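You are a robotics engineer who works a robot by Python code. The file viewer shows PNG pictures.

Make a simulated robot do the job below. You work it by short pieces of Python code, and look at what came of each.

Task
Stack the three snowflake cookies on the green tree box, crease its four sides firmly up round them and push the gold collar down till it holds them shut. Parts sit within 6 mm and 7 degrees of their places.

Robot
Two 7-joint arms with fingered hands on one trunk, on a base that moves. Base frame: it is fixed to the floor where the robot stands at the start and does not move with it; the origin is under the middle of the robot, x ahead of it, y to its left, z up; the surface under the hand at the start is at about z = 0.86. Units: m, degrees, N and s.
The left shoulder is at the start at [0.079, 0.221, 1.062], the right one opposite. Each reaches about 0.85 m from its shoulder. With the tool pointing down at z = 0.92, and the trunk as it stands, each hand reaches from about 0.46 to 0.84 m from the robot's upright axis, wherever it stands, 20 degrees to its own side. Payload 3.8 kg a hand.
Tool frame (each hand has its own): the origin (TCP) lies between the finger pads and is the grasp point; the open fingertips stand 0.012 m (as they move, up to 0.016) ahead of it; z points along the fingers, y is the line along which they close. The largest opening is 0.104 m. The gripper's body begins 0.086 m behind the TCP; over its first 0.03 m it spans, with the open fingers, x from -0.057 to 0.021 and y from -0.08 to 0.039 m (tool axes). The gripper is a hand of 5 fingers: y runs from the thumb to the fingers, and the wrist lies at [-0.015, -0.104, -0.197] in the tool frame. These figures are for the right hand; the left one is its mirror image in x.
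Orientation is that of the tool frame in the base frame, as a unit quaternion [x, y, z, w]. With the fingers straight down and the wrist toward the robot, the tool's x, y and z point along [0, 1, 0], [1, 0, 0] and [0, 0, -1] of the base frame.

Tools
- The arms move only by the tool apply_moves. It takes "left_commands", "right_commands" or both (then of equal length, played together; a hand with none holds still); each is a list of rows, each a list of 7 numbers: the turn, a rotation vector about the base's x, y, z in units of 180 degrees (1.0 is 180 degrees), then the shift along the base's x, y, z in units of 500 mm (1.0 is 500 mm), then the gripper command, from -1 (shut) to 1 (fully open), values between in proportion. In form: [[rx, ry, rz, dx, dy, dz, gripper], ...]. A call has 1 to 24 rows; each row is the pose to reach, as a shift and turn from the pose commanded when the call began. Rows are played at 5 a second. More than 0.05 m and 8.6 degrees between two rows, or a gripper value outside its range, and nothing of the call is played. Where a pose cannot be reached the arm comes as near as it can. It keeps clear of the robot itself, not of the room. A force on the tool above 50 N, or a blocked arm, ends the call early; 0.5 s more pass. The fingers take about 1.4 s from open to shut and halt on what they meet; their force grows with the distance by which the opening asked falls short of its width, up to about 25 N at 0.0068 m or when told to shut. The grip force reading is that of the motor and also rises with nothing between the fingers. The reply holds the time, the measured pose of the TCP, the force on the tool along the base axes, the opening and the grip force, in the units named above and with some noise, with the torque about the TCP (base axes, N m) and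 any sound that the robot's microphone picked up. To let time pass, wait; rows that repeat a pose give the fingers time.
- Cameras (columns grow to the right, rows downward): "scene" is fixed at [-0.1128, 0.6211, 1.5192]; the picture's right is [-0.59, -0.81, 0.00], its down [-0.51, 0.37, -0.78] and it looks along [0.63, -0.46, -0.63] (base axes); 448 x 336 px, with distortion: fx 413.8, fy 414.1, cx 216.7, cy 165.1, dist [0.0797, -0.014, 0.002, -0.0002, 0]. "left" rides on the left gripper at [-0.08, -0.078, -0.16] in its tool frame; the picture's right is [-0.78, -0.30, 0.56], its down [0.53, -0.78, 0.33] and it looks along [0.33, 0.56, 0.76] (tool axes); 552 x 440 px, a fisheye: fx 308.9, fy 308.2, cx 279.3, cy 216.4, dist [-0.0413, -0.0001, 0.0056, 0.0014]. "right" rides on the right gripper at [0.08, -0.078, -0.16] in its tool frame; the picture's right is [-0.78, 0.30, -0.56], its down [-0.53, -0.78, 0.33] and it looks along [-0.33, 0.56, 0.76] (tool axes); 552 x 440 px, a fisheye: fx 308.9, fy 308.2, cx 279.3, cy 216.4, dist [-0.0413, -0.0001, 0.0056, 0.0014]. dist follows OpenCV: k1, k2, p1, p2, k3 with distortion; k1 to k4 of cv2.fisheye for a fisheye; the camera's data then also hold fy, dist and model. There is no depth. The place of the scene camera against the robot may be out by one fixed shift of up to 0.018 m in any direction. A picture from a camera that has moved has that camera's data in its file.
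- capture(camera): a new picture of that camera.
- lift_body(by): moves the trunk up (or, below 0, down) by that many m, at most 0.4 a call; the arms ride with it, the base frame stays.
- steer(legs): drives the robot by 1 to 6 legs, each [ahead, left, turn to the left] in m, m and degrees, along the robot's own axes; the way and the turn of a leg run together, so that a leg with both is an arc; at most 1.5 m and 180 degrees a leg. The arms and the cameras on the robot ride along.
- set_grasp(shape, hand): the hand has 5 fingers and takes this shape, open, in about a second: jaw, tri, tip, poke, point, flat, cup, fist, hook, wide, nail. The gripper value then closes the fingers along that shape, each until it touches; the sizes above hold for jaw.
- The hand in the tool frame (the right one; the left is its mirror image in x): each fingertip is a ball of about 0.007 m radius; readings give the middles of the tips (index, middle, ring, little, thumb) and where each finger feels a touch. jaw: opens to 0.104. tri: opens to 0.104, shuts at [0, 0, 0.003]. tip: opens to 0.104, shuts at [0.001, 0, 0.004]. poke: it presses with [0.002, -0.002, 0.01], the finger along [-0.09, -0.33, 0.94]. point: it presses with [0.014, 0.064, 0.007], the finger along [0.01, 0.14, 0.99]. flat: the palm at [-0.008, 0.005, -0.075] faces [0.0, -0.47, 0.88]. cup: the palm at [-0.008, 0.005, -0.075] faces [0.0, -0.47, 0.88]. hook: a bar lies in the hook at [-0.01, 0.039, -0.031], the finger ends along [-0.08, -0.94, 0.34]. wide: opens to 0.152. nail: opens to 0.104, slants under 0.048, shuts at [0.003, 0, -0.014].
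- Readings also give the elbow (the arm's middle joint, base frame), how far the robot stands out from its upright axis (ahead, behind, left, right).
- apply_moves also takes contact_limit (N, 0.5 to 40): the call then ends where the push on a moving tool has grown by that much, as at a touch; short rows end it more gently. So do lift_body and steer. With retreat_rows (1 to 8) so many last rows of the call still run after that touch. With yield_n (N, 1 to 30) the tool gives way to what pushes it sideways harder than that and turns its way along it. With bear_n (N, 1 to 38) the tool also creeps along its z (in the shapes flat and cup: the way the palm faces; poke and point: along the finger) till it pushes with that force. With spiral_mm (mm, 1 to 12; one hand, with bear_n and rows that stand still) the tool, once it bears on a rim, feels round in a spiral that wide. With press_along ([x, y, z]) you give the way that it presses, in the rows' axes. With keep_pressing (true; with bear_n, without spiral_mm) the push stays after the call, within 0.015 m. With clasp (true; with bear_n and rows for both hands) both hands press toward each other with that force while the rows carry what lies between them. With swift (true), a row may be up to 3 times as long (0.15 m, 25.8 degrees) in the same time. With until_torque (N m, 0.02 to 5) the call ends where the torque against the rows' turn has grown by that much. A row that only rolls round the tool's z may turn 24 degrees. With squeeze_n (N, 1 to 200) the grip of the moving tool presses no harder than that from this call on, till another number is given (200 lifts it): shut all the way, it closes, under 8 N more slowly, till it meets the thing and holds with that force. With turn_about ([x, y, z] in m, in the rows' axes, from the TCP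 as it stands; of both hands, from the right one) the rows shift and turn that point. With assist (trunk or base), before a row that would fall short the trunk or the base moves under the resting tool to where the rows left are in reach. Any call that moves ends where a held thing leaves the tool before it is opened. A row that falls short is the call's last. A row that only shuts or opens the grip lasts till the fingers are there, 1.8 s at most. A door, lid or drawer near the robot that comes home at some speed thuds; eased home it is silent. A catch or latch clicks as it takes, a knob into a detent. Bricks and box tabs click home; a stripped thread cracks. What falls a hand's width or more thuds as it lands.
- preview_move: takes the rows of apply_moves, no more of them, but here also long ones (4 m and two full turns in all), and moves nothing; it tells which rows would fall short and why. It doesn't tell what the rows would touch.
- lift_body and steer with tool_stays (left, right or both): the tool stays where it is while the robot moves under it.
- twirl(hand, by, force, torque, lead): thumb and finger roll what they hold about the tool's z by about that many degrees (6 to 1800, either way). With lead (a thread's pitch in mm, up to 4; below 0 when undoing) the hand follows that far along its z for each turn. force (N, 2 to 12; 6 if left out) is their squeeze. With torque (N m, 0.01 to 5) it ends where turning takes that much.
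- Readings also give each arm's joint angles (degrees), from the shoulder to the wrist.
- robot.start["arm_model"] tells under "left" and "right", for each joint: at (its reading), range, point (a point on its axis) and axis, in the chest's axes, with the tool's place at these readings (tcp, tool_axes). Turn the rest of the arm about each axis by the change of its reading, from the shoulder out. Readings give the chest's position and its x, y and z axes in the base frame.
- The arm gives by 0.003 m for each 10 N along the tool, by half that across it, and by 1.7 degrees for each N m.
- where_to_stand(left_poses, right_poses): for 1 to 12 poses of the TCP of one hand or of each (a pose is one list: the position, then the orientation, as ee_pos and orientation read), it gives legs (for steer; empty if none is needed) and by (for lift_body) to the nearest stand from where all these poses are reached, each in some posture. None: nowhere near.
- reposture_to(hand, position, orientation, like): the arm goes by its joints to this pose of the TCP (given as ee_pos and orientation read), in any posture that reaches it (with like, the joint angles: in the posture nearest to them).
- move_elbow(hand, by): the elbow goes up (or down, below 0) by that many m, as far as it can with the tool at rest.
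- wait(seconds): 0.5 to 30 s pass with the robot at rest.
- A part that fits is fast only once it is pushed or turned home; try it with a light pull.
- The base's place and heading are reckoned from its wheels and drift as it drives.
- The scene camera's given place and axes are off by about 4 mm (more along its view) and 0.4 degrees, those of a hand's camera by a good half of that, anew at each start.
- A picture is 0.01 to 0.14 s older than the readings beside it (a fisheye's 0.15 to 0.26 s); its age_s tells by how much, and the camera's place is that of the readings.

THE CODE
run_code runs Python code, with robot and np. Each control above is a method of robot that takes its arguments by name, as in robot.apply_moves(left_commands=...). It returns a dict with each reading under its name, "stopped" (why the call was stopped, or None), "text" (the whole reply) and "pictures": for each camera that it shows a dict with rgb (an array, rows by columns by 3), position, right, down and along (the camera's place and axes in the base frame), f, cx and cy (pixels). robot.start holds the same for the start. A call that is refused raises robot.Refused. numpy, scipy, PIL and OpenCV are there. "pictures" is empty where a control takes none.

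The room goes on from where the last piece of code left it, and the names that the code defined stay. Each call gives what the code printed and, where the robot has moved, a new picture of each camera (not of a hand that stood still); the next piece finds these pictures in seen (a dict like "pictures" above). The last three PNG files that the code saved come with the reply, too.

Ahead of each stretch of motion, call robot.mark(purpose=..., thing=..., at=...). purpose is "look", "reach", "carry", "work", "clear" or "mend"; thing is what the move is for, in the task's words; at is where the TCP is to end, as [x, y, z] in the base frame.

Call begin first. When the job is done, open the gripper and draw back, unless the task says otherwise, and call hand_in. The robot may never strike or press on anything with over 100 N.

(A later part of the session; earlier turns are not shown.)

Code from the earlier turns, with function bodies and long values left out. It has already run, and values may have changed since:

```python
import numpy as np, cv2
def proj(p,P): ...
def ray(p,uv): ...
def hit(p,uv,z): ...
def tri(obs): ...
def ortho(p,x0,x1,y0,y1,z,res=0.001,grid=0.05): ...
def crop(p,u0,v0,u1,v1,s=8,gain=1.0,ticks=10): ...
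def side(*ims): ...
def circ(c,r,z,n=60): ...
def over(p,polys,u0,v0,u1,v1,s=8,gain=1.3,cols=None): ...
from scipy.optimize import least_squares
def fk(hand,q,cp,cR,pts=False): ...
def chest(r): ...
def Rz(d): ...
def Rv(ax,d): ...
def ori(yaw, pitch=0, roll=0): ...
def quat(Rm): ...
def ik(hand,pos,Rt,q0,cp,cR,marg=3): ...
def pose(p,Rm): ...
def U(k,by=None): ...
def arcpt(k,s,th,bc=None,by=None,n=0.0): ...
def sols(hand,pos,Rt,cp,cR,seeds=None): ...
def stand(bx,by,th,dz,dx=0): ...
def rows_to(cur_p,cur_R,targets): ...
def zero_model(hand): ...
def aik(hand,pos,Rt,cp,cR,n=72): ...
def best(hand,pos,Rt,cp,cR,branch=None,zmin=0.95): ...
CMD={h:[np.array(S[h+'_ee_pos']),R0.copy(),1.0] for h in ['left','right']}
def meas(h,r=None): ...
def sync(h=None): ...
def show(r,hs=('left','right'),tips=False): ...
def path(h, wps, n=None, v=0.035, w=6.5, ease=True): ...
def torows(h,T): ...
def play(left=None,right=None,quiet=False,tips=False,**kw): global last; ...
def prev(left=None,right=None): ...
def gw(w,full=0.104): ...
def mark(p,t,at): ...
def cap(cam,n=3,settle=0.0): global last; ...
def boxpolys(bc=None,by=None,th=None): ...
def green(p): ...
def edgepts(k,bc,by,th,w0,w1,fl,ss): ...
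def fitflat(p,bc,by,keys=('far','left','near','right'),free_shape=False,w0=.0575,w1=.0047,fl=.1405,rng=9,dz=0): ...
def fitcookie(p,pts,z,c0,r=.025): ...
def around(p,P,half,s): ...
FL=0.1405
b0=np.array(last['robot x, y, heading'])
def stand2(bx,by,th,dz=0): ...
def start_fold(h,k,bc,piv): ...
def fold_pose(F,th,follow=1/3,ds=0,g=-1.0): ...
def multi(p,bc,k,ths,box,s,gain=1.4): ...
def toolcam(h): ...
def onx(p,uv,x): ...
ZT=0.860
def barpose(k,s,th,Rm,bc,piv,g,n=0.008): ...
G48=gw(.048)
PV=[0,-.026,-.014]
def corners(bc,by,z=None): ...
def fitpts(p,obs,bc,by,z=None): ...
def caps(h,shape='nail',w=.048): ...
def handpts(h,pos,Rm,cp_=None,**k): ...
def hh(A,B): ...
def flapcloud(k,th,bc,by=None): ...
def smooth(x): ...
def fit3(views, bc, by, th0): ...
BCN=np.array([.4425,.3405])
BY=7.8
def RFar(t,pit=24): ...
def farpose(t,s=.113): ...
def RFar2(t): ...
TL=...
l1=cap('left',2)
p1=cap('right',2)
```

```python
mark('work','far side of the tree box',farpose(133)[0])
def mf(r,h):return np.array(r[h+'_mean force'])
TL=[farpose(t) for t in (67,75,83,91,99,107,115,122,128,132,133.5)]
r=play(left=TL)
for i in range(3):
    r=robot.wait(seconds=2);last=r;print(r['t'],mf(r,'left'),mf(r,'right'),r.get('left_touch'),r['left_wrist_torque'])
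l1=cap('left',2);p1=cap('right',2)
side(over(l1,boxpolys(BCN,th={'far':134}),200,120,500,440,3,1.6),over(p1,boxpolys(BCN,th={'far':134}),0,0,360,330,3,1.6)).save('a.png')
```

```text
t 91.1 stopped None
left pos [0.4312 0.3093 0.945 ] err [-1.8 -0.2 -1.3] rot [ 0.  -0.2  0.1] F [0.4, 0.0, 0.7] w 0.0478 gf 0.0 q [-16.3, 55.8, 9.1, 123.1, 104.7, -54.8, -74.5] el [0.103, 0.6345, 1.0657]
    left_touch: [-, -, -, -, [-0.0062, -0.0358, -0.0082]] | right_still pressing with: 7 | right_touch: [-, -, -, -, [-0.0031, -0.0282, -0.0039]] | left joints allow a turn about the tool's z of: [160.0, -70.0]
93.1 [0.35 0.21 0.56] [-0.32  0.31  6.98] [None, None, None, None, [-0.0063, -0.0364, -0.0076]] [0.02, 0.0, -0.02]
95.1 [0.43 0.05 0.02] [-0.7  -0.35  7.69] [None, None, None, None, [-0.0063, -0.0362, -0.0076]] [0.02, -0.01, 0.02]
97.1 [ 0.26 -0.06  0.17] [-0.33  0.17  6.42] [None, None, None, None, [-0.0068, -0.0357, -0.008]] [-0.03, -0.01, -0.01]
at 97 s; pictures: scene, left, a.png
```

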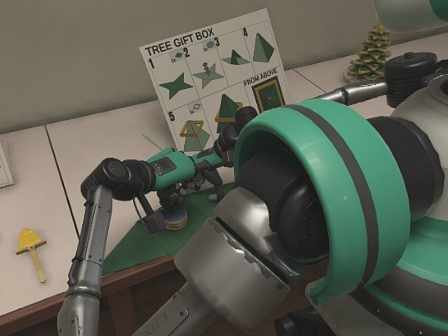

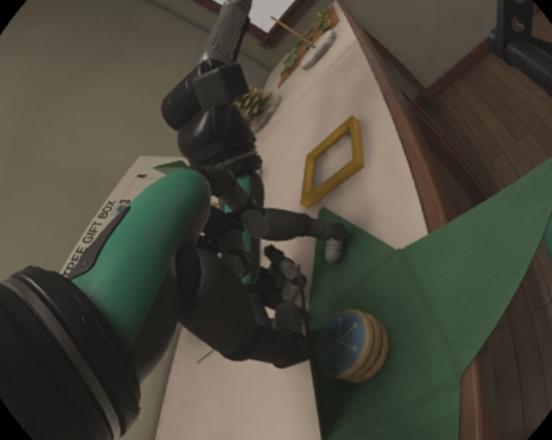

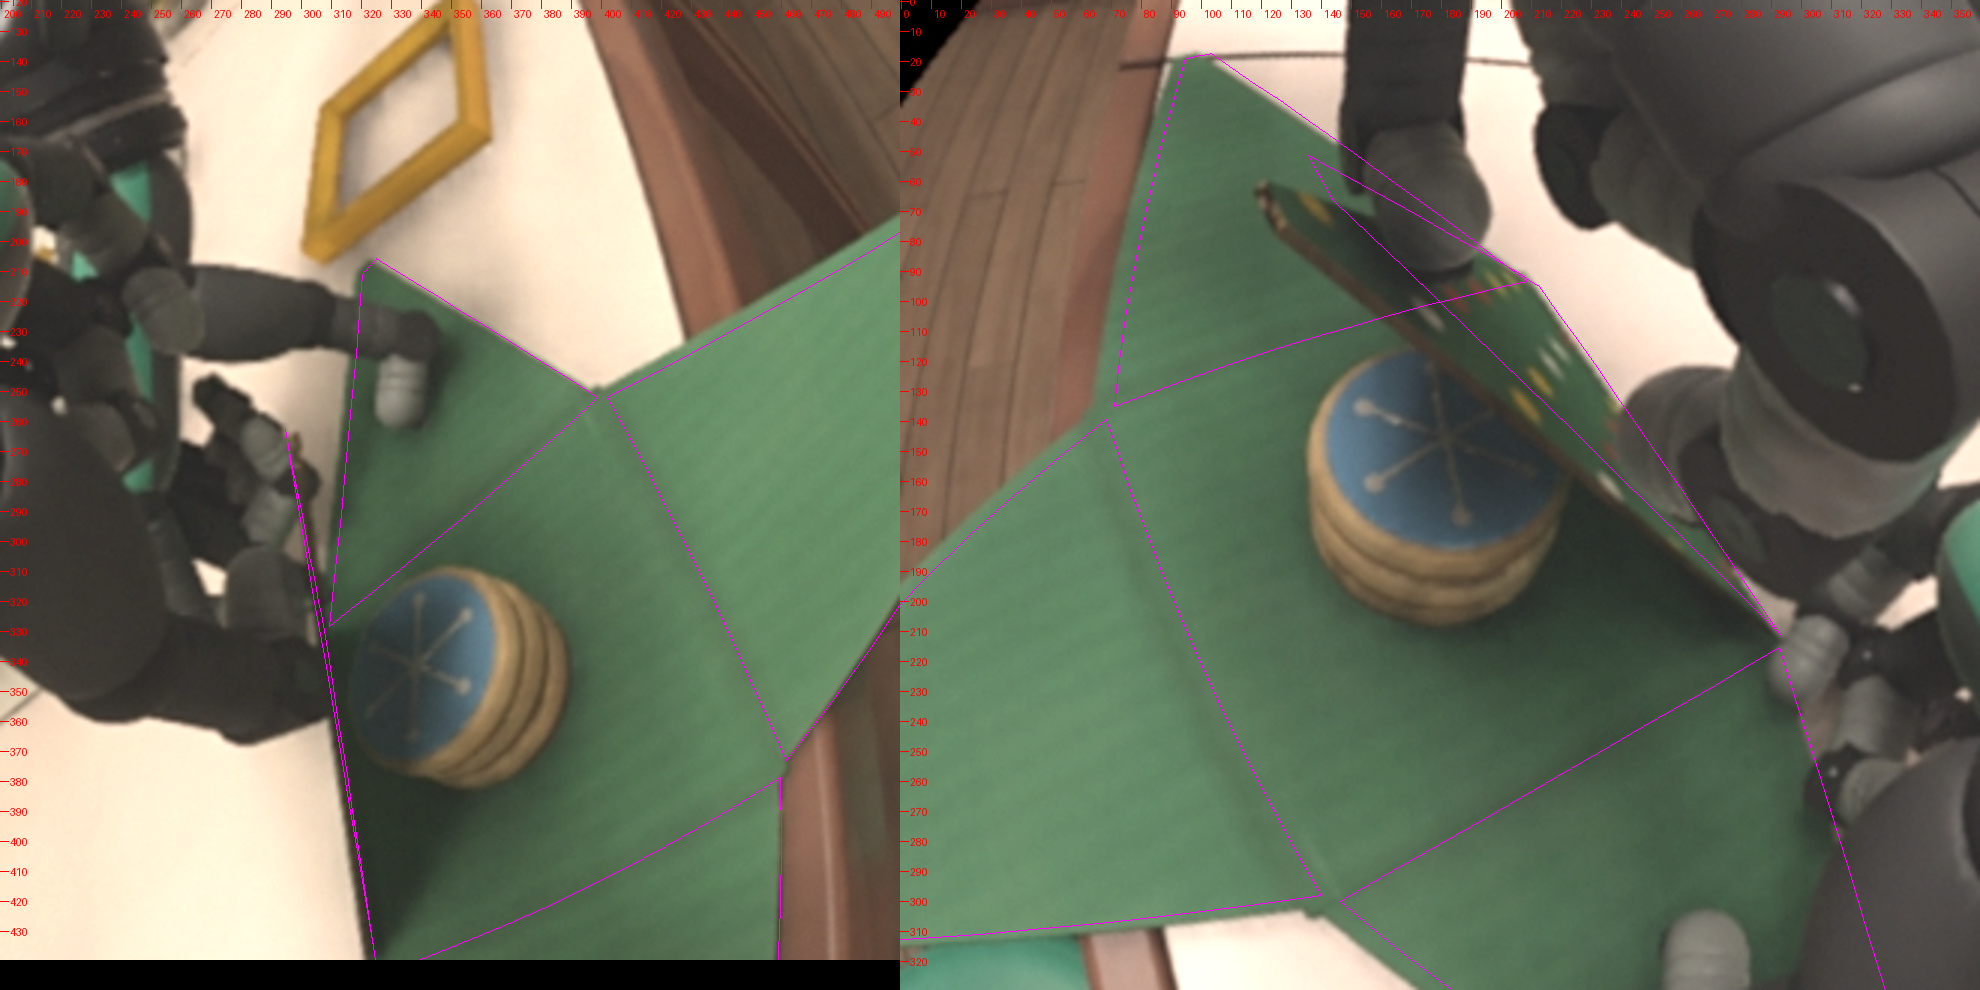

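```python
B=handpts('right',*meas('right'),w=.05)
def RF3(pit,rol=14):return Rv(np.cross(U('far'),[0,0,1]),rol)@ori(BY-90,pit)
def touchpose(k,th,s,Rm,piv,bc,h='left',lat=0,w=.048,g=None,model=None):
    # place the hand so that its nearest part just touches the flap plane
    pos=arcpt(k,s,th,bc=bc,n=.008)+lat*np.cross([0,0,1],U(k))-Rm@np.array(piv)
    A=handpts(h,pos,Rm,model,w=w);t=np.radians(th);nn=np.sin(t)*U(k)-np.cos(t)*np.array([0,0,1.]);d=np.cos(t)*U(k)+np.sin(t)*np.array([0,0,1.])
    rel=A[0]-arcpt(k,0,th,bc=bc);ss=rel@d;ll=rel@np.cross([0,0,1],U(k))
    m=(ss>0)&(ss<FL)&(np.abs(ll)<.058+(.0045-.058)*ss/FL+.002)
    gap=(rel@nn-A[1])[m];i=gap.argmin();pos=pos-nn*(gap[i]-.0005)
    return (pos,Rm,gw(w) if g is None else g),A[2][m][i]
for s,pit,lat,py in [(.113,24,0,-.026),(.095,20,0,-.026),(.075,14,.004,-.026),(.055,9,.012,-.026),(.04,6,.018,-.026),(.025,4,.022,-.026),(.025,4,.03,-.026),(.025,0,.03,-.026)]:
    ps,c=touchpose('far',136,s,RF3(pit),[0,py,-.014],BCN,lat=lat);A=handpts('left',*ps[:2])
    print(s,pit,lat,ps[0],'contact',c,'hand-hand',hh(A,B),'low',round((A[0][:,2]-A[1]).min()-ZT,4),best('left',*ps[:2],*chest(last),-1)[0].round())
print(CMD['left'][0],meas('left')[0])
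```

```text
0.113 24 0 [0.4333 0.3095 0.9461] contact [ 0.     -0.0443 -0.0147] hand-hand (22, array([-0.003,  0.059, -0.031]), array([-0.015, -0.052, -0.128])) low 0.0697 20.0
0.095 20 0 [0.4479 0.3117 0.933 ] contact [ 0.    -0.051 -0.015] hand-hand (14, array([-0.003,  0.059, -0.031]), array([-0.015, -0.052, -0.128])) low 0.0602 22.0
0.075 14 0.004 [0.4613 0.3182 0.9152] contact [ 0.    -0.051 -0.015] hand-hand (3, array([-0.003,  0.059, -0.031]), array([ 0.005, -0.006, -0.103])) low 0.0478 24.0
0.055 9 0.012 [0.4742 0.3288 0.898 ] contact [ 0.    -0.051 -0.015] hand-hand (-1, array([-0.003,  0.059, -0.031]), array([ 0.007,  0.014, -0.089])) low 0.0352 27.0
0.04 6 0.018 [0.4839 0.3368 0.8857] contact [ 0.    -0.051 -0.015] hand-hand (-1, array([-0.003,  0.056, -0.036]), array([ 0.008,  0.028, -0.078])) low 0.0255 29.0
0.025 4 0.022 [0.4939 0.3426 0.8741] contact [ 0.    -0.051 -0.015] hand-hand (0, array([-0.004,  0.051, -0.048]), array([ 0.008,  0.028, -0.078])) low 0.0156 32.0
0.025 4 0.03 [0.4917 0.3504 0.8729] contact [ 0.     -0.0443 -0.0147] hand-hand (7, array([-0.004,  0.054, -0.042]), array([ 0.008,  0.028, -0.078])) low 0.0145 32.0
0.025 0 0.03 [0.4922 0.3513 0.8713] contact [-0.     0.046 -0.013] hand-hand (7, array([-0.004,  0.051, -0.048]), array([ 0.008,  0.028, -0.078])) low 0.0159 31.0
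[0.433  0.3095 0.9463] [0.4314 0.3093 0.9451]
at 97 s; pictures: none, as the robot has not moved
```

```python
sync('right');p=CMD['right'][0].copy();p[2]=.8575;q=p+[-.028,-.008,0]
B=handpts('right',q,CMD['right'][1],w=.05)
way=[(.113,24,0),(.100,20,0),(.085,15,.003),(.07,10,.008),(.055,6,.014),(.04,3,.02),(.03,2,.024),(.024,2,.026)]
TL=[]
for s,pit,lat in way:
    ps,c=touchpose('far',135,s,RF3(pit),[0,-.026,-.014],BCN,lat=lat);TL.append(ps);print(s,ps[0],c,hh(handpts('left',*ps[:2]),B)[0])
mark('work','far side of the tree box',TL[-1][0])
TR=path('right',[(p+[-.002,0,.004],None,None),(q+[.002,0,.004],None,None),(q+[0,0,.001],None,None)],n=5,ease=False)
r=play(right=TR,quiet=True)
r=play(right=[TR[-1]]*3,bear_n=6,press_along=[0,0,-1],keep_pressing=True)
TL2=path('left',TL[1:],n=10)
r=play(left=TL2+[TL2[-1]]*2,tips=True)
l1=cap('left',2);p1=cap('right',2)
side(over(l1,boxpolys(BCN,th={'far':135}),150,60,550,400,2,1.6),over(p1,boxpolys(BCN,th={'far':135}),60,0,460,330,3,1.6)).save('a.png')
```

```text
0.113 [0.4347 0.3097 0.9473] [ 0.     -0.0443 -0.0147] 14
0.1 [0.4456 0.3114 0.9374] [ 0.    -0.051 -0.015] 4
0.085 [0.4555 0.3163 0.9236] [ 0.    -0.051 -0.015] -7
0.07 [0.4651 0.3234 0.9098] [ 0.    -0.051 -0.015] -14
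0.055 [0.4745 0.3314 0.8967] [ 0.    -0.051 -0.015] -18
0.04 [0.4829 0.3393 0.8832] [ 0.     -0.0443 -0.0147] -13
0.03 [0.4894 0.3444 0.8756] [ 0.    -0.031 -0.014] -15
0.024 [0.4934 0.347  0.8713] [ 0.    -0.031 -0.014] -15
t 99.3 stopped None
right pos [0.4478 0.2504 0.8573] err [0. 0. 0.] rot [-0.  0. -0.] F [2.1, -0.5, 8.0] w 0.0496 gf 0.0 q [74.2, 16.3, -97.8, 95.1, -128.8, 45.0, -136.0] el [0.274, -0.1426, 1.1245]
    left_mean force: [0.22, -0.04, 0.37] | left_touch: [-, -, -, -, [-0.0068, -0.0358, -0.0083]] | right_mean force: [1.43, -0.04, 5.38] | right_still pressing with: 6 | right_touch: [[0.0009, 0.0296, -0.005], -, -, -, [-0.0028, -0.0283, -0.0045]] | right joints allow a turn about the tool's z of: [60.0, -20.0]
t 102.2 stopped None
left pos [0.4938 0.3463 0.8714] err [ 0.4 -0.7  0.1] rot [-0.8 -0.5 -0.5] F [-2.0, 7.3, 5.3] w 0.0474 gf 0.1 q [6.3, 60.0, -15.3, 112.0, 81.5, -55.0, -58.8] el [0.1671, 0.6291, 1.0753]
   tips [[-0.0008, 0.0304, -0.014], [0.0085, -0.0026, -0.047], [0.025, -0.0073, -0.0549], [0.0361, -0.0078, -0.0624], [-0.0009, -0.0324, -0.0142]]
    left_mean force: [-2.24, 7.61, 4.91] | left_touch: [[-0.0023, 0.0631, -0.0413], -, -, -, [-0.007, -0.0326, -0.0134]] | right_mean force: [3.27, -4.56, 6.45] | right_still pressing with: 6 | right_touch: [[0.0111, 0.0524, -0.0563], -, -, -, [-0.0018, -0.0279, -0.0048]] | left joints allow a turn about the tool's z of: [160.0, -130.0]
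at 102 s; pictures: scene, right, left, a.png
```

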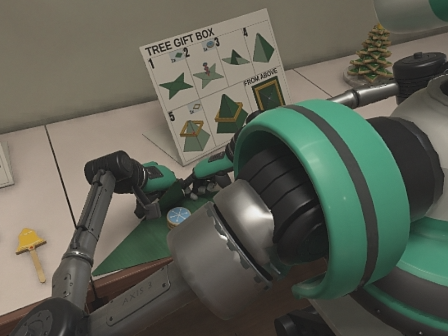

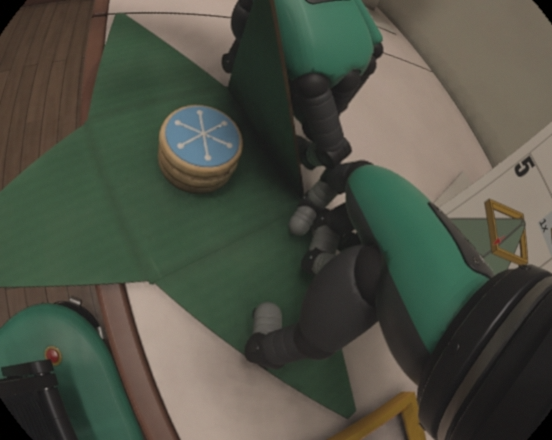

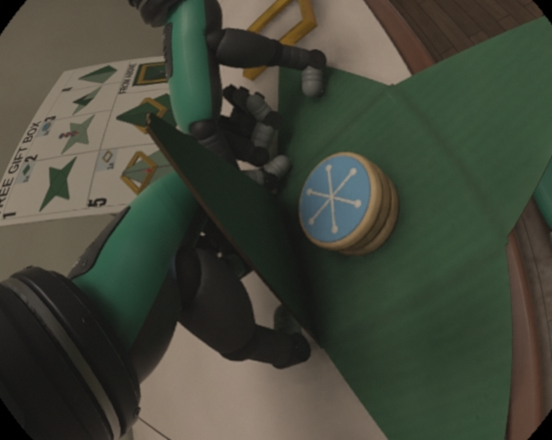

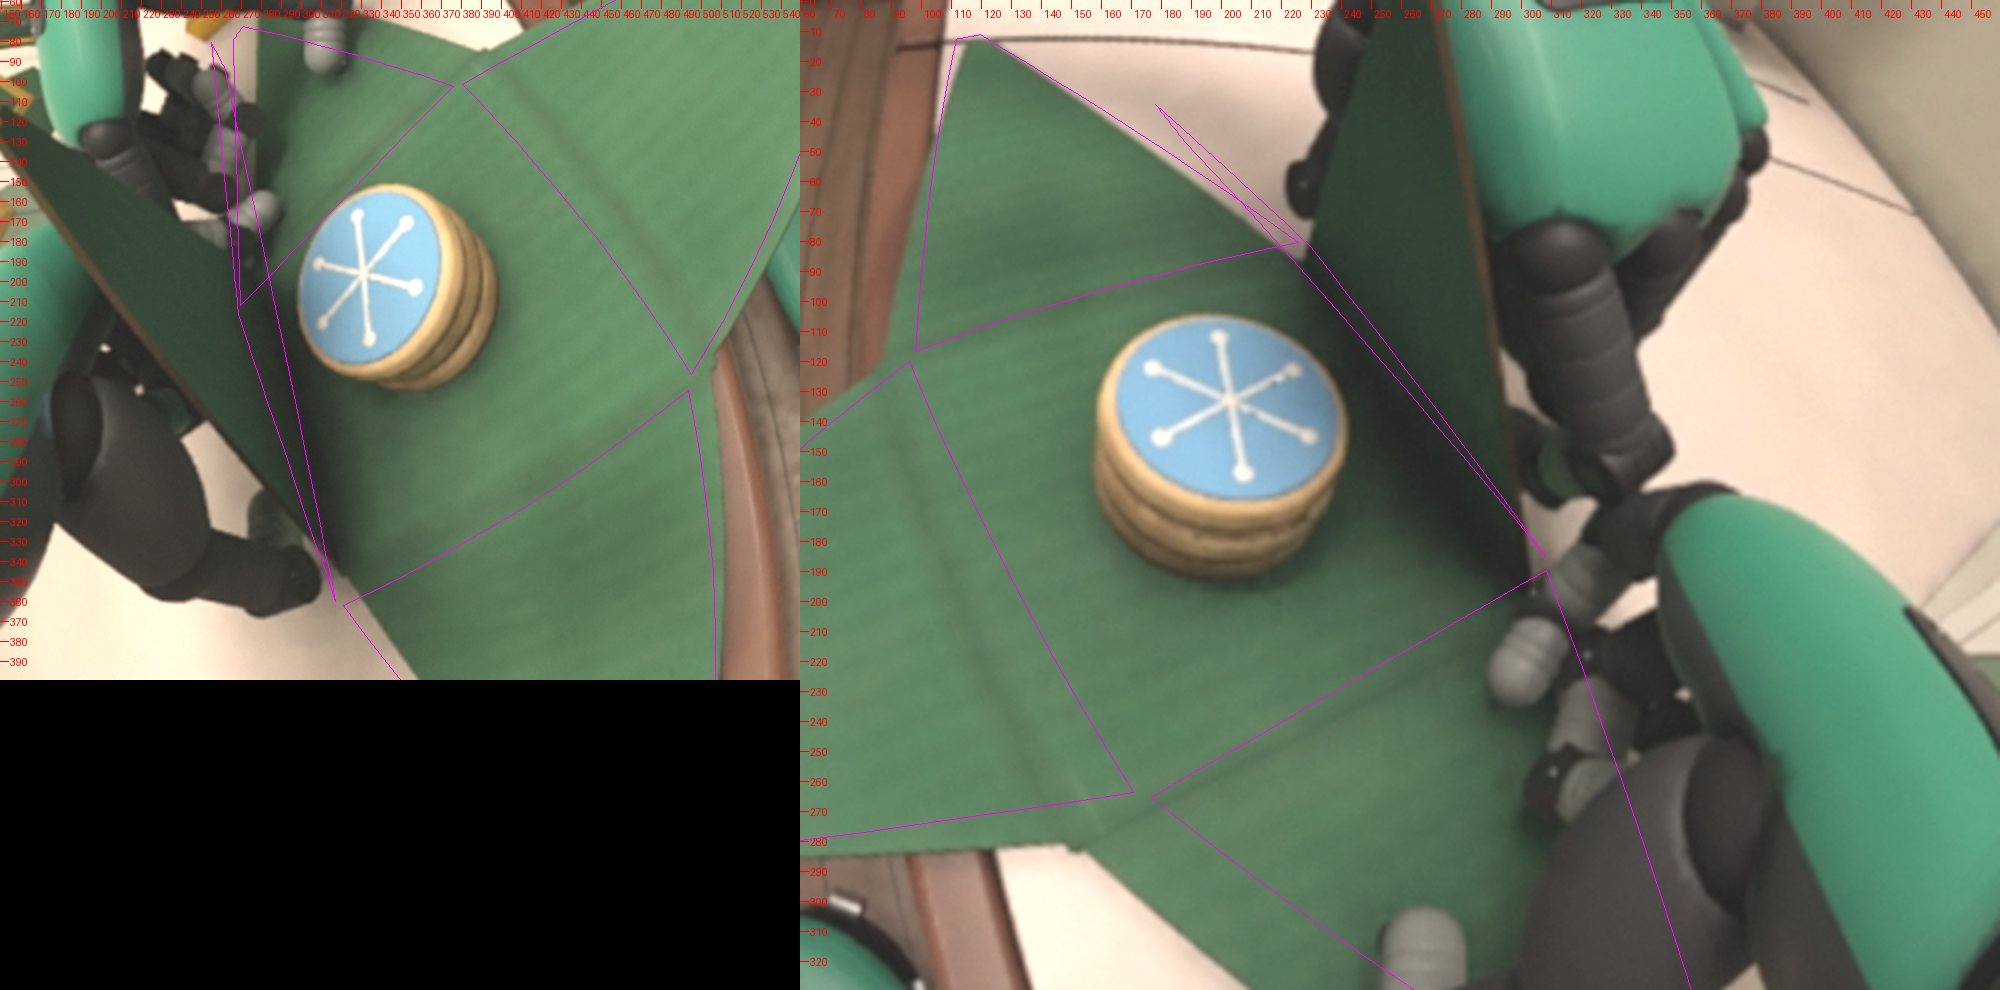

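```python
sync('left');p=CMD['left'][0].copy()
Rout=RF3(0,-5)
TL=path('left',[(p+[.003,.012,.003],None,gw(.04)),(p+[.03,.022,.014],RF3(0,8),None),(p+[.075,.03,.03],RF3(0,0),None),(p+[.115,.032,.045],Rout,None)],n=11)
B=handpts('right',*meas('right'),w=.05)
cl=[hh(handpts('left',a,b,w=.04),B)[0] for a,b,g in TL];print(cl)
assert all(cl[i+1]>=cl[i]-1 for i in range(len(cl)-1))
mark('mend','far side of the tree box',TL[-1][0])
r=play(left=TL+[TL[-1]],tips=True)
l1=cap('left',2);p1=cap('right',2)
side(multi(l1,BCN,'far',[70,90],(230,100,550,410),3,1.6),multi(p1,BCN,'far',[70,90],(60,0,460,440),2,1.6)).save('a.png')
```

```text
[1, 9, 18, 29, 42, 57, 72, 87, 102, 113, 119]
t 105.0 stopped None
left pos [0.6073 0.3792 0.9153] err [-1.5  0.9 -1.1] rot [ 1.1  0.2 -0.3] F [-0.2, -0.9, -0.3] w 0.0398 gf 0.0 q [50.0, 40.7, -29.2, 64.8, 84.1, -88.8, -65.2] el [0.3011, 0.5387, 1.0813]
   tips [[-0.0022, 0.0272, -0.0137], [0.0085, -0.0026, -0.047], [0.025, -0.0073, -0.0549], [0.0361, -0.0078, -0.0624], [-0.0018, -0.0274, -0.0144]]
    right_still pressing with: 6 | right_touch: [-, -, -, -, [-0.0029, -0.0283, -0.0048]] | left joints allow a turn about the tool's z of: [40.0, -220.0]
at 105 s; pictures: scene, left, a.png
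```

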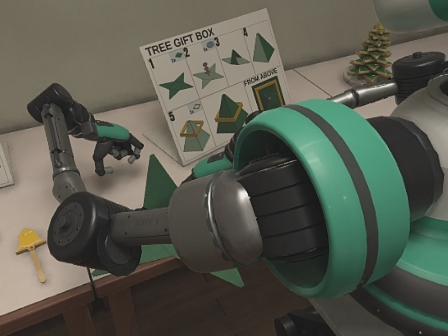

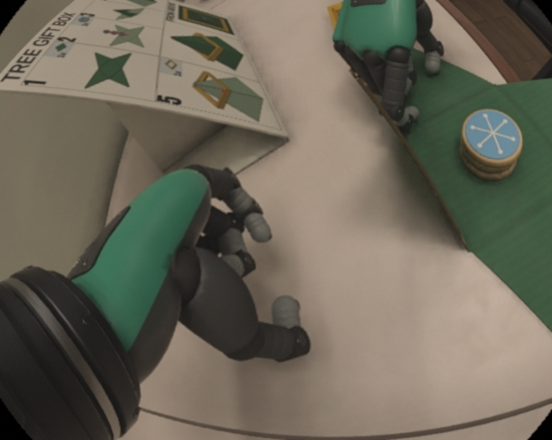

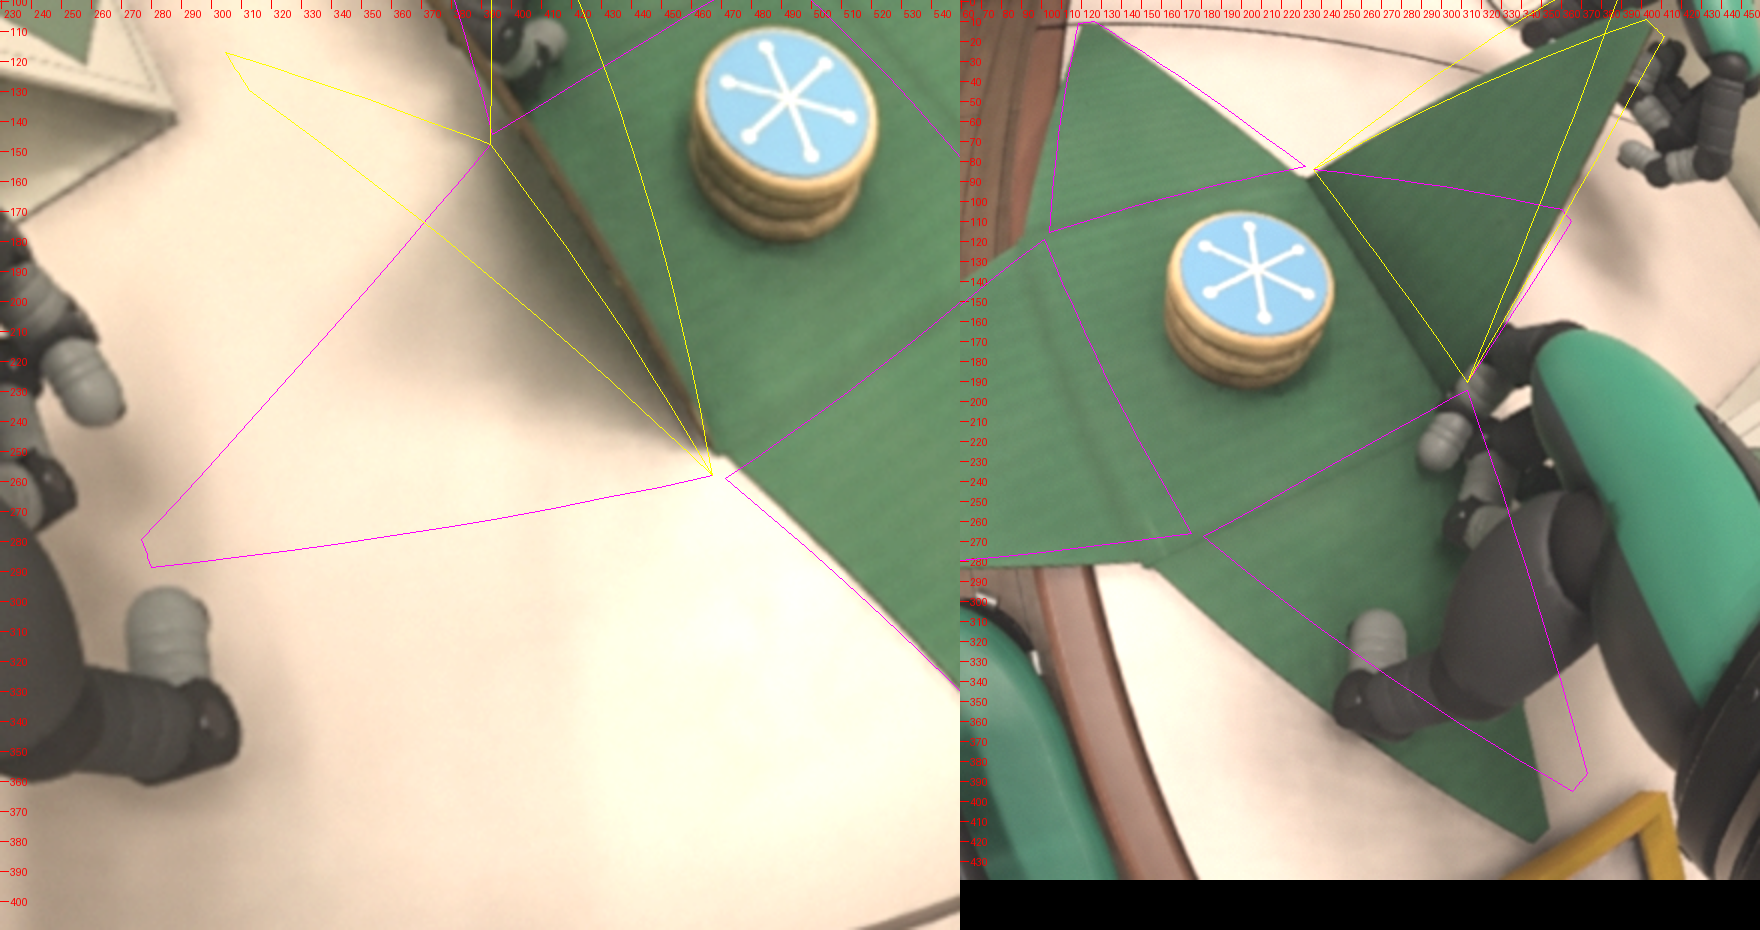

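```python
side(crop(l1,310,20,552,270,4,1.5),crop(p1,330,0,440,60,7,1.5)).save('a.png')
def fitbox(views,bc,by,th):
    ks=list(th)
    def mod(x,n):
        if n in('FL','FR','NL','NR'):return corners(x[:2],x[2])[n]
        if n=='cookie':return np.r_[x[-2:],ZT+.0325]
        t=x[3+ks.index(n)] if n in ks else 0
        return arcpt(n,FL,t,x[:2],x[2])
    f=lambda x:np.concatenate([proj(p,mod(x,n))-uv for p,o in views for n,uv in o.items()]+[(x[-2:]-x[:2])*1])
    s=least_squares(f,[bc[0],bc[1],by]+[th[k] for k in ks]+list(bc),x_scale=[.001,.001,.5]+[.5]*len(ks)+[.001,.001]);return s.x,s.fun.round(1)
print(fitbox([(p1,{'NR':(154,282.5),'NL':(88,123),'FL':(229.5,88),'right':(350.5,417),'left':(120.5,11),'far':(404,11),'cookie':(207.5,133.5)})],BCN,BY,{'far':78}))
print(fitbox([(l1,{'NR':(498,85),'FL':(468.5,251),'far':(336.5,45),'cookie':(492.5,132.5)})],BCN,BY,{'far':78}))
```

```text
(array([ 0.4299,  0.3358,  4.7787, 75.8015,  0.4297,  0.3363]), array([-0.6,  0.6, -0. , -1.5, -0.7,  1.1,  0.7, -0.6,  0.7,  1.5, -0.1,  0.1,  0. ,  0. , -0. ,  0. ]))
(array([ 0.4344,  0.3327, -0.8552, 78.7752,  0.436 ,  0.3383]), array([ 1.9, -2.6, -9.8, -9.1,  7.1, 10.6, -0. , -0. ,  0. ,  0. ]))
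at 105 s; pictures: a.png
```

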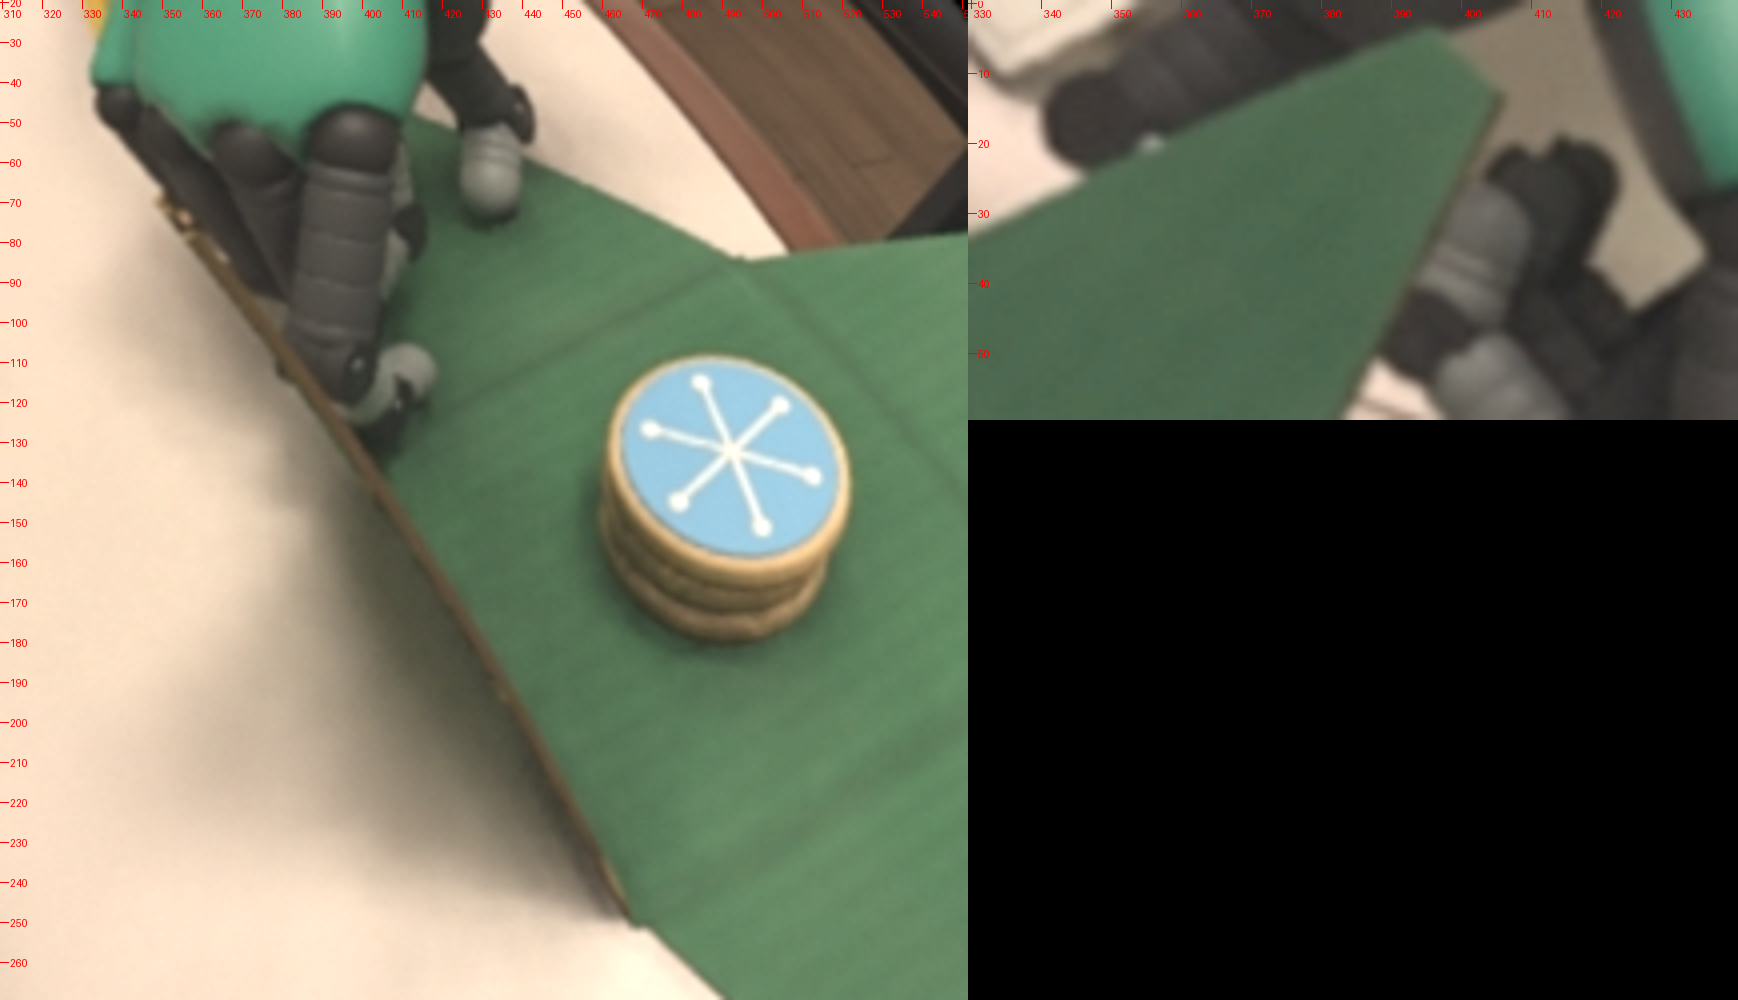

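```python
print(fitbox([(l1,{'NR':(495.5,84),'FL':(468.5,251),'far':(352.5,73.5),'cookie':(492.5,132.5)})],BCN,BY,{'far':78}))
BCN=np.array([.4315,.336]);BY=4.8
sync('right');p=CMD['right'][0].copy();p[2]=.858
TR=path('right',[(p+[-.002,0,.02],None,None),(p+[-.04,-.025,.085],ori(55),G48)],n=6)
fc=flapcloud('far',77,BCN)
cl=[hh(handpts('right',a,b),fc)[0] for a,b,g in TR];print(cl);assert min(cl)>4
# ride with the base: check both hands against the standing side and the stack
b0=np.array(last['robot x, y, heading']);b1=np.array([-.04,.25,2.])
stack=np.concatenate([circ(BCN,r_,ZT+z_,30) for r_ in(.025,.012) for z_ in(.01,.02,.033)]);stackc=(stack,np.zeros(len(stack)),stack)
for h,(a,b) in (('right',TR[-1][:2]),('left',meas('left'))):
    cl=[]
    for u in np.linspace(0,1,7):
        bb=b0+(b1-b0)*u;Rr=Rz(bb[2]-b0[2]);A=handpts(h,Rr@(a-[b0[0],b0[1],0])+[bb[0],bb[1],0],Rr@b);cl.append(min(hh(A,fc)[0],hh(A,stackc)[0]))
    print(h,cl);assert min(cl)>12
mark('reach','near side of the tree box',arcpt('near',.113,0,BCN))
r=play(right=TR)
r=robot.steer(legs=[[-.067,.0655,11.9]]);last=r;sync();show(r);print(r['robot x, y, heading'],r['chest position'])
l1=cap('left',2);p1=cap('right',2)
side(over(l1,boxpolys(BCN,th={'far':77}),200,0,552,300,2,1.5),over(p1,boxpolys(BCN,th={'far':77}),0,0,552,440,2,1.5)).save('a.png')
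```

```text
(array([ 0.4352,  0.338 ,  4.4465, 78.4005,  0.436 ,  0.3383]), array([-0.3,  0.3,  1.3,  1. , -0.8, -1. ,  0. , -0. ,  0. ,  0. ]))
[4, 15, 31, 51, 69, 79]
Traceback (most recent call last):
  File "code67", line 7, in <module>
    cl=[hh(handpts('right',a,b),fc)[0] for a,b,g in TR];print(cl);assert min(cl)>4
                                                                         ^^^^^^^^^
AssertionError
at 105 s; pictures: none, as the robot has not moved
```

```python
assert min(cl)>=3
b0=np.array(last['robot x, y, heading']);b1=np.array([-.04,.25,2.])
def stackcloud(bc):
    s=np.concatenate([circ(bc,r_,ZT+z_,30) for r_ in(.025,.017,.008) for z_ in(.01,.02,.033)]);return (s,np.zeros(len(s)),s)
stackc=stackcloud(BCN)
for h,(a,b) in (('right',TR[-1][:2]),('left',meas('left'))):
    cl=[]
    for u in np.linspace(0,1,7):
        bb=b0+(b1-b0)*u;Rr=Rz(bb[2]-b0[2]);A=handpts(h,Rr@(a-[b0[0],b0[1],0])+[bb[0],bb[1],0],Rr@b);cl.append(min(hh(A,fc)[0],hh(A,stackc)[0]))
    print(h,cl);assert min(cl)>12
mark('reach','near side of the tree box',arcpt('near',.113,0,BCN))
r=play(right=TR)
r=robot.steer(legs=[[-.067,.0655,11.9]]);last=r;sync();show(r);print(r['robot x, y, heading'],r['chest position'])
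l1=cap('left',2);p1=cap('right',2)
side(over(l1,boxpolys(BCN,th={'far':77}),200,0,552,300,2,1.5),over(p1,boxpolys(BCN,th={'far':77}),0,0,552,440,2,1.5)).save('a.png')
```

```text
right [71, 59, 55, 57, 65, 80, 93]
left [73, 64, 66, 66, 78, 99, 124]
t 106.6 stopped None
right pos [0.4075 0.2251 0.9415] err [-0.7 -0.5 -1.5] rot [ 0.5 -0.  -0. ] F [0.0, -0.1, -0.1] w 0.0491 gf 0.1 q [85.2, 24.4, -96.3, 112.4, -119.8, 50.5, -148.1] el [0.2725, -0.1845, 1.1796]
    right joints allow a turn about the tool's z of: [330.0, -10.0]
t 108.3 stopped None
left pos [0.487  0.5711 0.9157] err [0. 0. 0.] rot [0. 0. 0.] F [-0.1, 0.3, -0.5] w 0.0398 gf 0.1 q [50.0, 40.7, -29.2, 64.9, 84.1, -88.8, -65.2] el [0.154, 0.656, 1.0816]
right pos [0.324  0.3802 0.9434] err [0. 0. 0.] rot [0. 0. 0.] F [0.2, 0.5, 0.4] w 0.0491 gf 0.0 q [85.2, 24.2, -96.2, 112.2, -119.6, 50.6, -148.1] el [0.28, -0.0516, 1.1797]
[-0.0435, 0.2471, 2.7] [-0.0503, 0.2492, 1.2269]
at 108 s; pictures: scene, right, left, a.png
```

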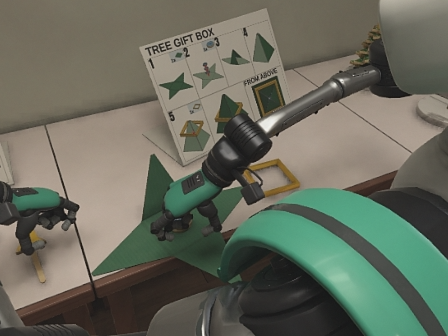

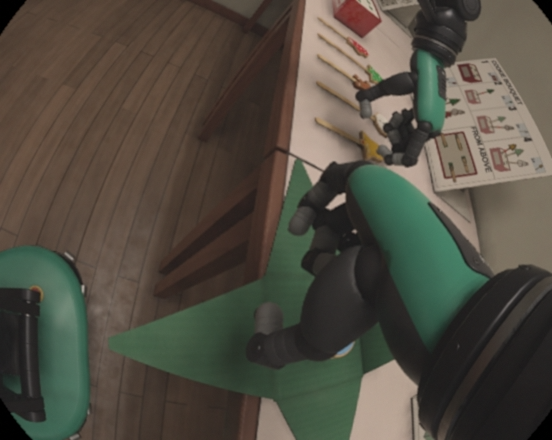

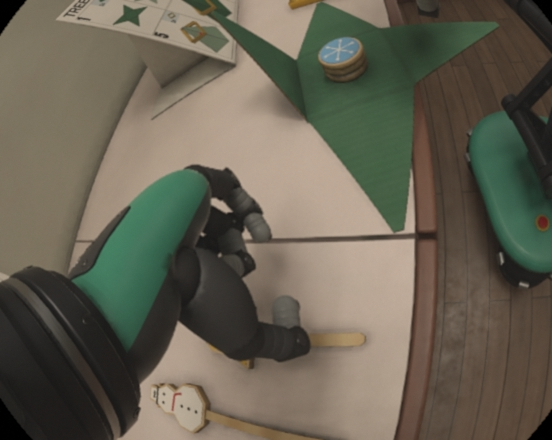

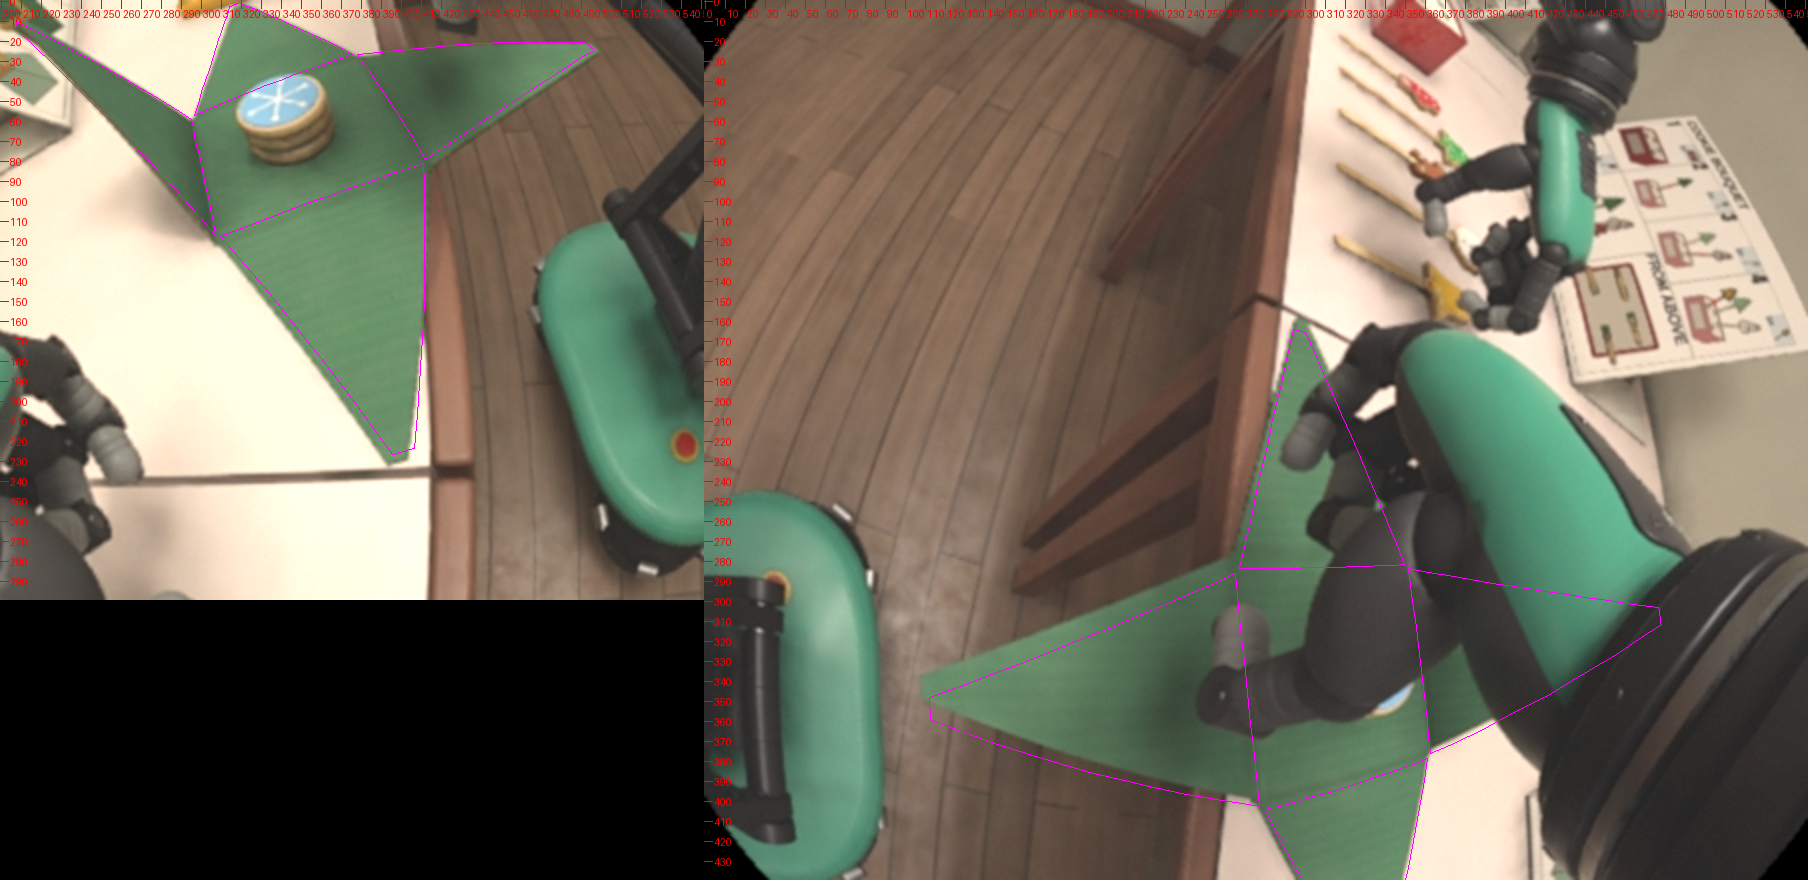

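```python
xr,e=fitbox([(p1,{'NR':(276,399.5),'NL':(264,279.5),'FR':(362.5,373.5),'near':(108.5,343),'left':(298,159)})],BCN,BY,{});print(xr,e)
xl,e=fitbox([(l1,{'NR':(384,27.5),'NL':(415.5,83.5),'FL':(305.5,121),'FR':(296.5,59),'near':(496.5,23.5),'left':(398,230.5),'right':(321,2),'cookie':(341.3,50)})],BCN,BY,{});print(xl,e)
BCR=xr[:2].copy();BCL=xl[:2].copy();BY=(xr[2]+xl[2])/2;BCN=(BCR+BCL)/2
PVR=[0,-.026,-.014]
cp,cR=chest(last)
for yw in (BY+90,80,70):
    print(yw,[best('right',*barpose('near',.113,t,ori(yw),BCR,PVR,0)[:2],cp,cR,1)[0].round() for t in (0,30,60,90,120,135)])
    T=[barpose('near',.16,0,ori(yw),BCR,PVR,G48,n=-.04),barpose('near',.155,0,ori(yw),BCR,PVR,G48,n=.012)]+[barpose('near',.113,t,ori(yw),BCR,PVR,G48) for t in (0,20,40,60,80,100,120,135)]+[barpose('near',.025,135,ori(yw),BCR,[0,0,-.014],G48)]
    prev(right=T)
```

```text
[0.4297 0.3418 4.234  0.4297 0.3418] [-0.7 -0.4 -0.3 -2.4 -1.1  1.1  1.6  0.7 -1.1  1.8  0.  -0. ]
[0.4303 0.3393 3.5882 0.4282 0.3464] [-3.6 -0.3 -0.7  0.2  2.3 -0.8  0.  -0.6  2.   2.4  0.1 -0.1 -0.9 -0.5 -0.  -0.  -0.   0. ]
93.91113746749417 [np.float64(26.0), np.float64(25.0), np.float64(21.0), np.float64(26.0), np.float64(33.0), np.float64(37.0)]
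right hand would fall short: row 10 (row 10: joint 3, 5 at its end (1 is at the shoulder); short by 0.02 m and 1.0 degrees; another posture of the arm reaches the last pose; with assist the robot looks for a place from which the rows are in reach)
right fingertips at the last pose, as now bent (base frame): [[0.381, 0.368, 0.883], [0.393, 0.334, 0.917], [0.409, 0.332, 0.925], [0.421, 0.331, 0.932], [0.386, 0.305, 0.884]]
80 [np.float64(27.0), np.float64(26.0), np.float64(17.0), np.float64(19.0), np.float64(22.0), np.float64(24.0)]
right hand would fall short: row 10 (row 10: joint 3, 5 at its end (1 is at the shoulder); short by 0.011 m and 1.0 degrees; another posture of the arm reaches the last pose; with assist the robot looks for a place from which the rows are in reach)
right fingertips at the last pose, as now bent (base frame): [[0.388, 0.368, 0.883], [0.392, 0.331, 0.917], [0.407, 0.326, 0.925], [0.419, 0.323, 0.932], [0.378, 0.305, 0.884]]
70 [np.float64(24.0), np.float64(24.0), np.float64(28.0), np.float64(14.0), np.float64(16.0), np.float64(19.0)]
right hand would fall short: row 9, 10 (row 9: joint 7 at its end (1 is at the shoulder); short by 0.01 m and 0.0 degrees; another posture of the arm reaches the last pose; with assist the robot looks for a place from which the rows are in reach)
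right fingertips at the last pose, as now bent (base frame): [[0.393, 0.366, 0.883], [0.391, 0.33, 0.917], [0.405, 0.322, 0.925], [0.416, 0.317, 0.932], [0.373, 0.307, 0.884]]
at 108 s; pictures: scene
```

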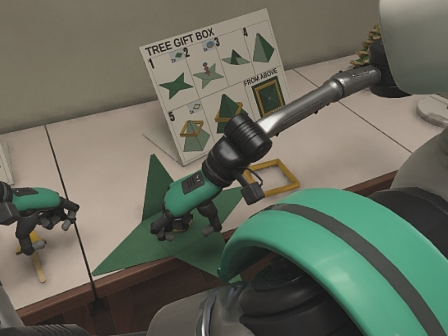

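```python
def RN(t,pit=18,rol=12):return Rv(np.cross(U('near'),[0,0,1]),-rol*smooth((t-50)/50))@ori(BY+90,pit*smooth((t-70)/45))
def nearpose(t,s=.113,n=.008):return barpose('near',s,t,RN(t),BCR,PVR,G48,n=n)
def nothumb(A):m=~((A[2][:,1]<-.02)&(A[2][:,2]>-.02));return A[0][m],A[1][m],A[2][m]
def notips(A):m=~((np.abs(A[2][:,0])<.002)&(A[2][:,2]>-.02));return A[0][m],A[1][m],A[2][m]
ths=(0,15,30,45,60,75,90,105,115,122)
HP=[handpts('right',*nearpose(t)[:2]) for t in ths];FC=[flapcloud('near',t,BCN) for t in ths]
print('pusher vs own flap',[hh(nothumb(A),f)[0] for A,f in zip(HP,FC)])
fc=flapcloud('far',78,BCN);stackc=stackcloud(BCN)
print('pusher vs far flap',[hh(A,fc)[0] for A in HP])
prev(right=[nearpose(0,.16,-.04),nearpose(0,.155,.012)]+[nearpose(t) for t in ths])
res=[]
for yw in (-85,-65,-45,-25):
  for rol in (0,-12):
    for s,du in ((.035,0),(.05,0),(.065,0),(.04,.008)):
        Rm=ori(BY+yw,0,rol);c=arcpt('left',s,0,BCL)+U('far')*du+[0,0,.0085];pos=c-Rm@np.array([0,0,-.014]);B=handpts('left',pos,Rm,w=.04)
        tp=[(pos+Rm@np.array([0,y,-.006]))[:2]-BCL for y in(.027,-.027)]
        ins=min(.058-.38*(t@U('left')[:2]-.059)-abs(t@U('far')[:2]) for t in tp)
        res.append((min(hh(A,B)[0] for A in HP),min(hh(B,f)[0] for f in FC[2::2]),hh(B,fc)[0],hh(B,stackc)[0],round(ins*1000),best('left',pos,Rm,cp,cR,-1)[0].round(),yw,rol,s,du))
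for x in sorted(res,reverse=True)[:14]:print(x)
```

```text
pusher vs own flap [-2, -1, 0, 1, 2, 3, 4, 3, 3, 3]
pusher vs far flap [181, 184, 181, 171, 155, 136, 114, 88, 68, 55]
every row is in reach
right fingertips at the last pose, as now bent (base frame): [[0.416, 0.394, 0.977], [0.425, 0.351, 1.0], [0.439, 0.346, 1.01], [0.45, 0.344, 1.018], [0.425, 0.334, 0.959]]
(44, 77, 31, 59, 6, np.float64(45.0), -45, -12, 0.065, 0)
(38, 64, 35, 43, 11, np.float64(55.0), -65, -12, 0.065, 0)
(33, 45, 40, 34, 19, np.float64(47.0), -85, -12, 0.065, 0)
(32, 65, 21, 46, 12, np.float64(44.0), -45, -12, 0.05, 0)
(30, 56, 37, 41, 13, np.float64(45.0), -65, 0, 0.065, 0)
(30, 55, 31, 29, 17, np.float64(55.0), -65, -12, 0.05, 0)
(29, 42, 44, 34, 21, np.float64(55.0), -85, 0, 0.065, 0)
(28, 53, 22, 24, 29, np.float64(56.0), -65, -12, 0.04, 0.008)
(26, 39, 27, 19, 25, np.float64(48.0), -85, -12, 0.05, 0)
(25, 43, 16, 12, 29, np.float64(48.0), -85, -12, 0.04, 0.008)
(22, 63, 10, 42, 24, np.float64(46.0), -45, -12, 0.04, 0.008)
(21, 64, 30, 56, 7, np.float64(37.0), -45, 0, 0.065, 0)
(21, 44, 27, 16, 23, np.float64(54.0), -65, -12, 0.035, 0)
(21, 33, 32, 19, 26, np.float64(54.0), -85, 0, 0.05, 0)
at 108 s; pictures: scene
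```

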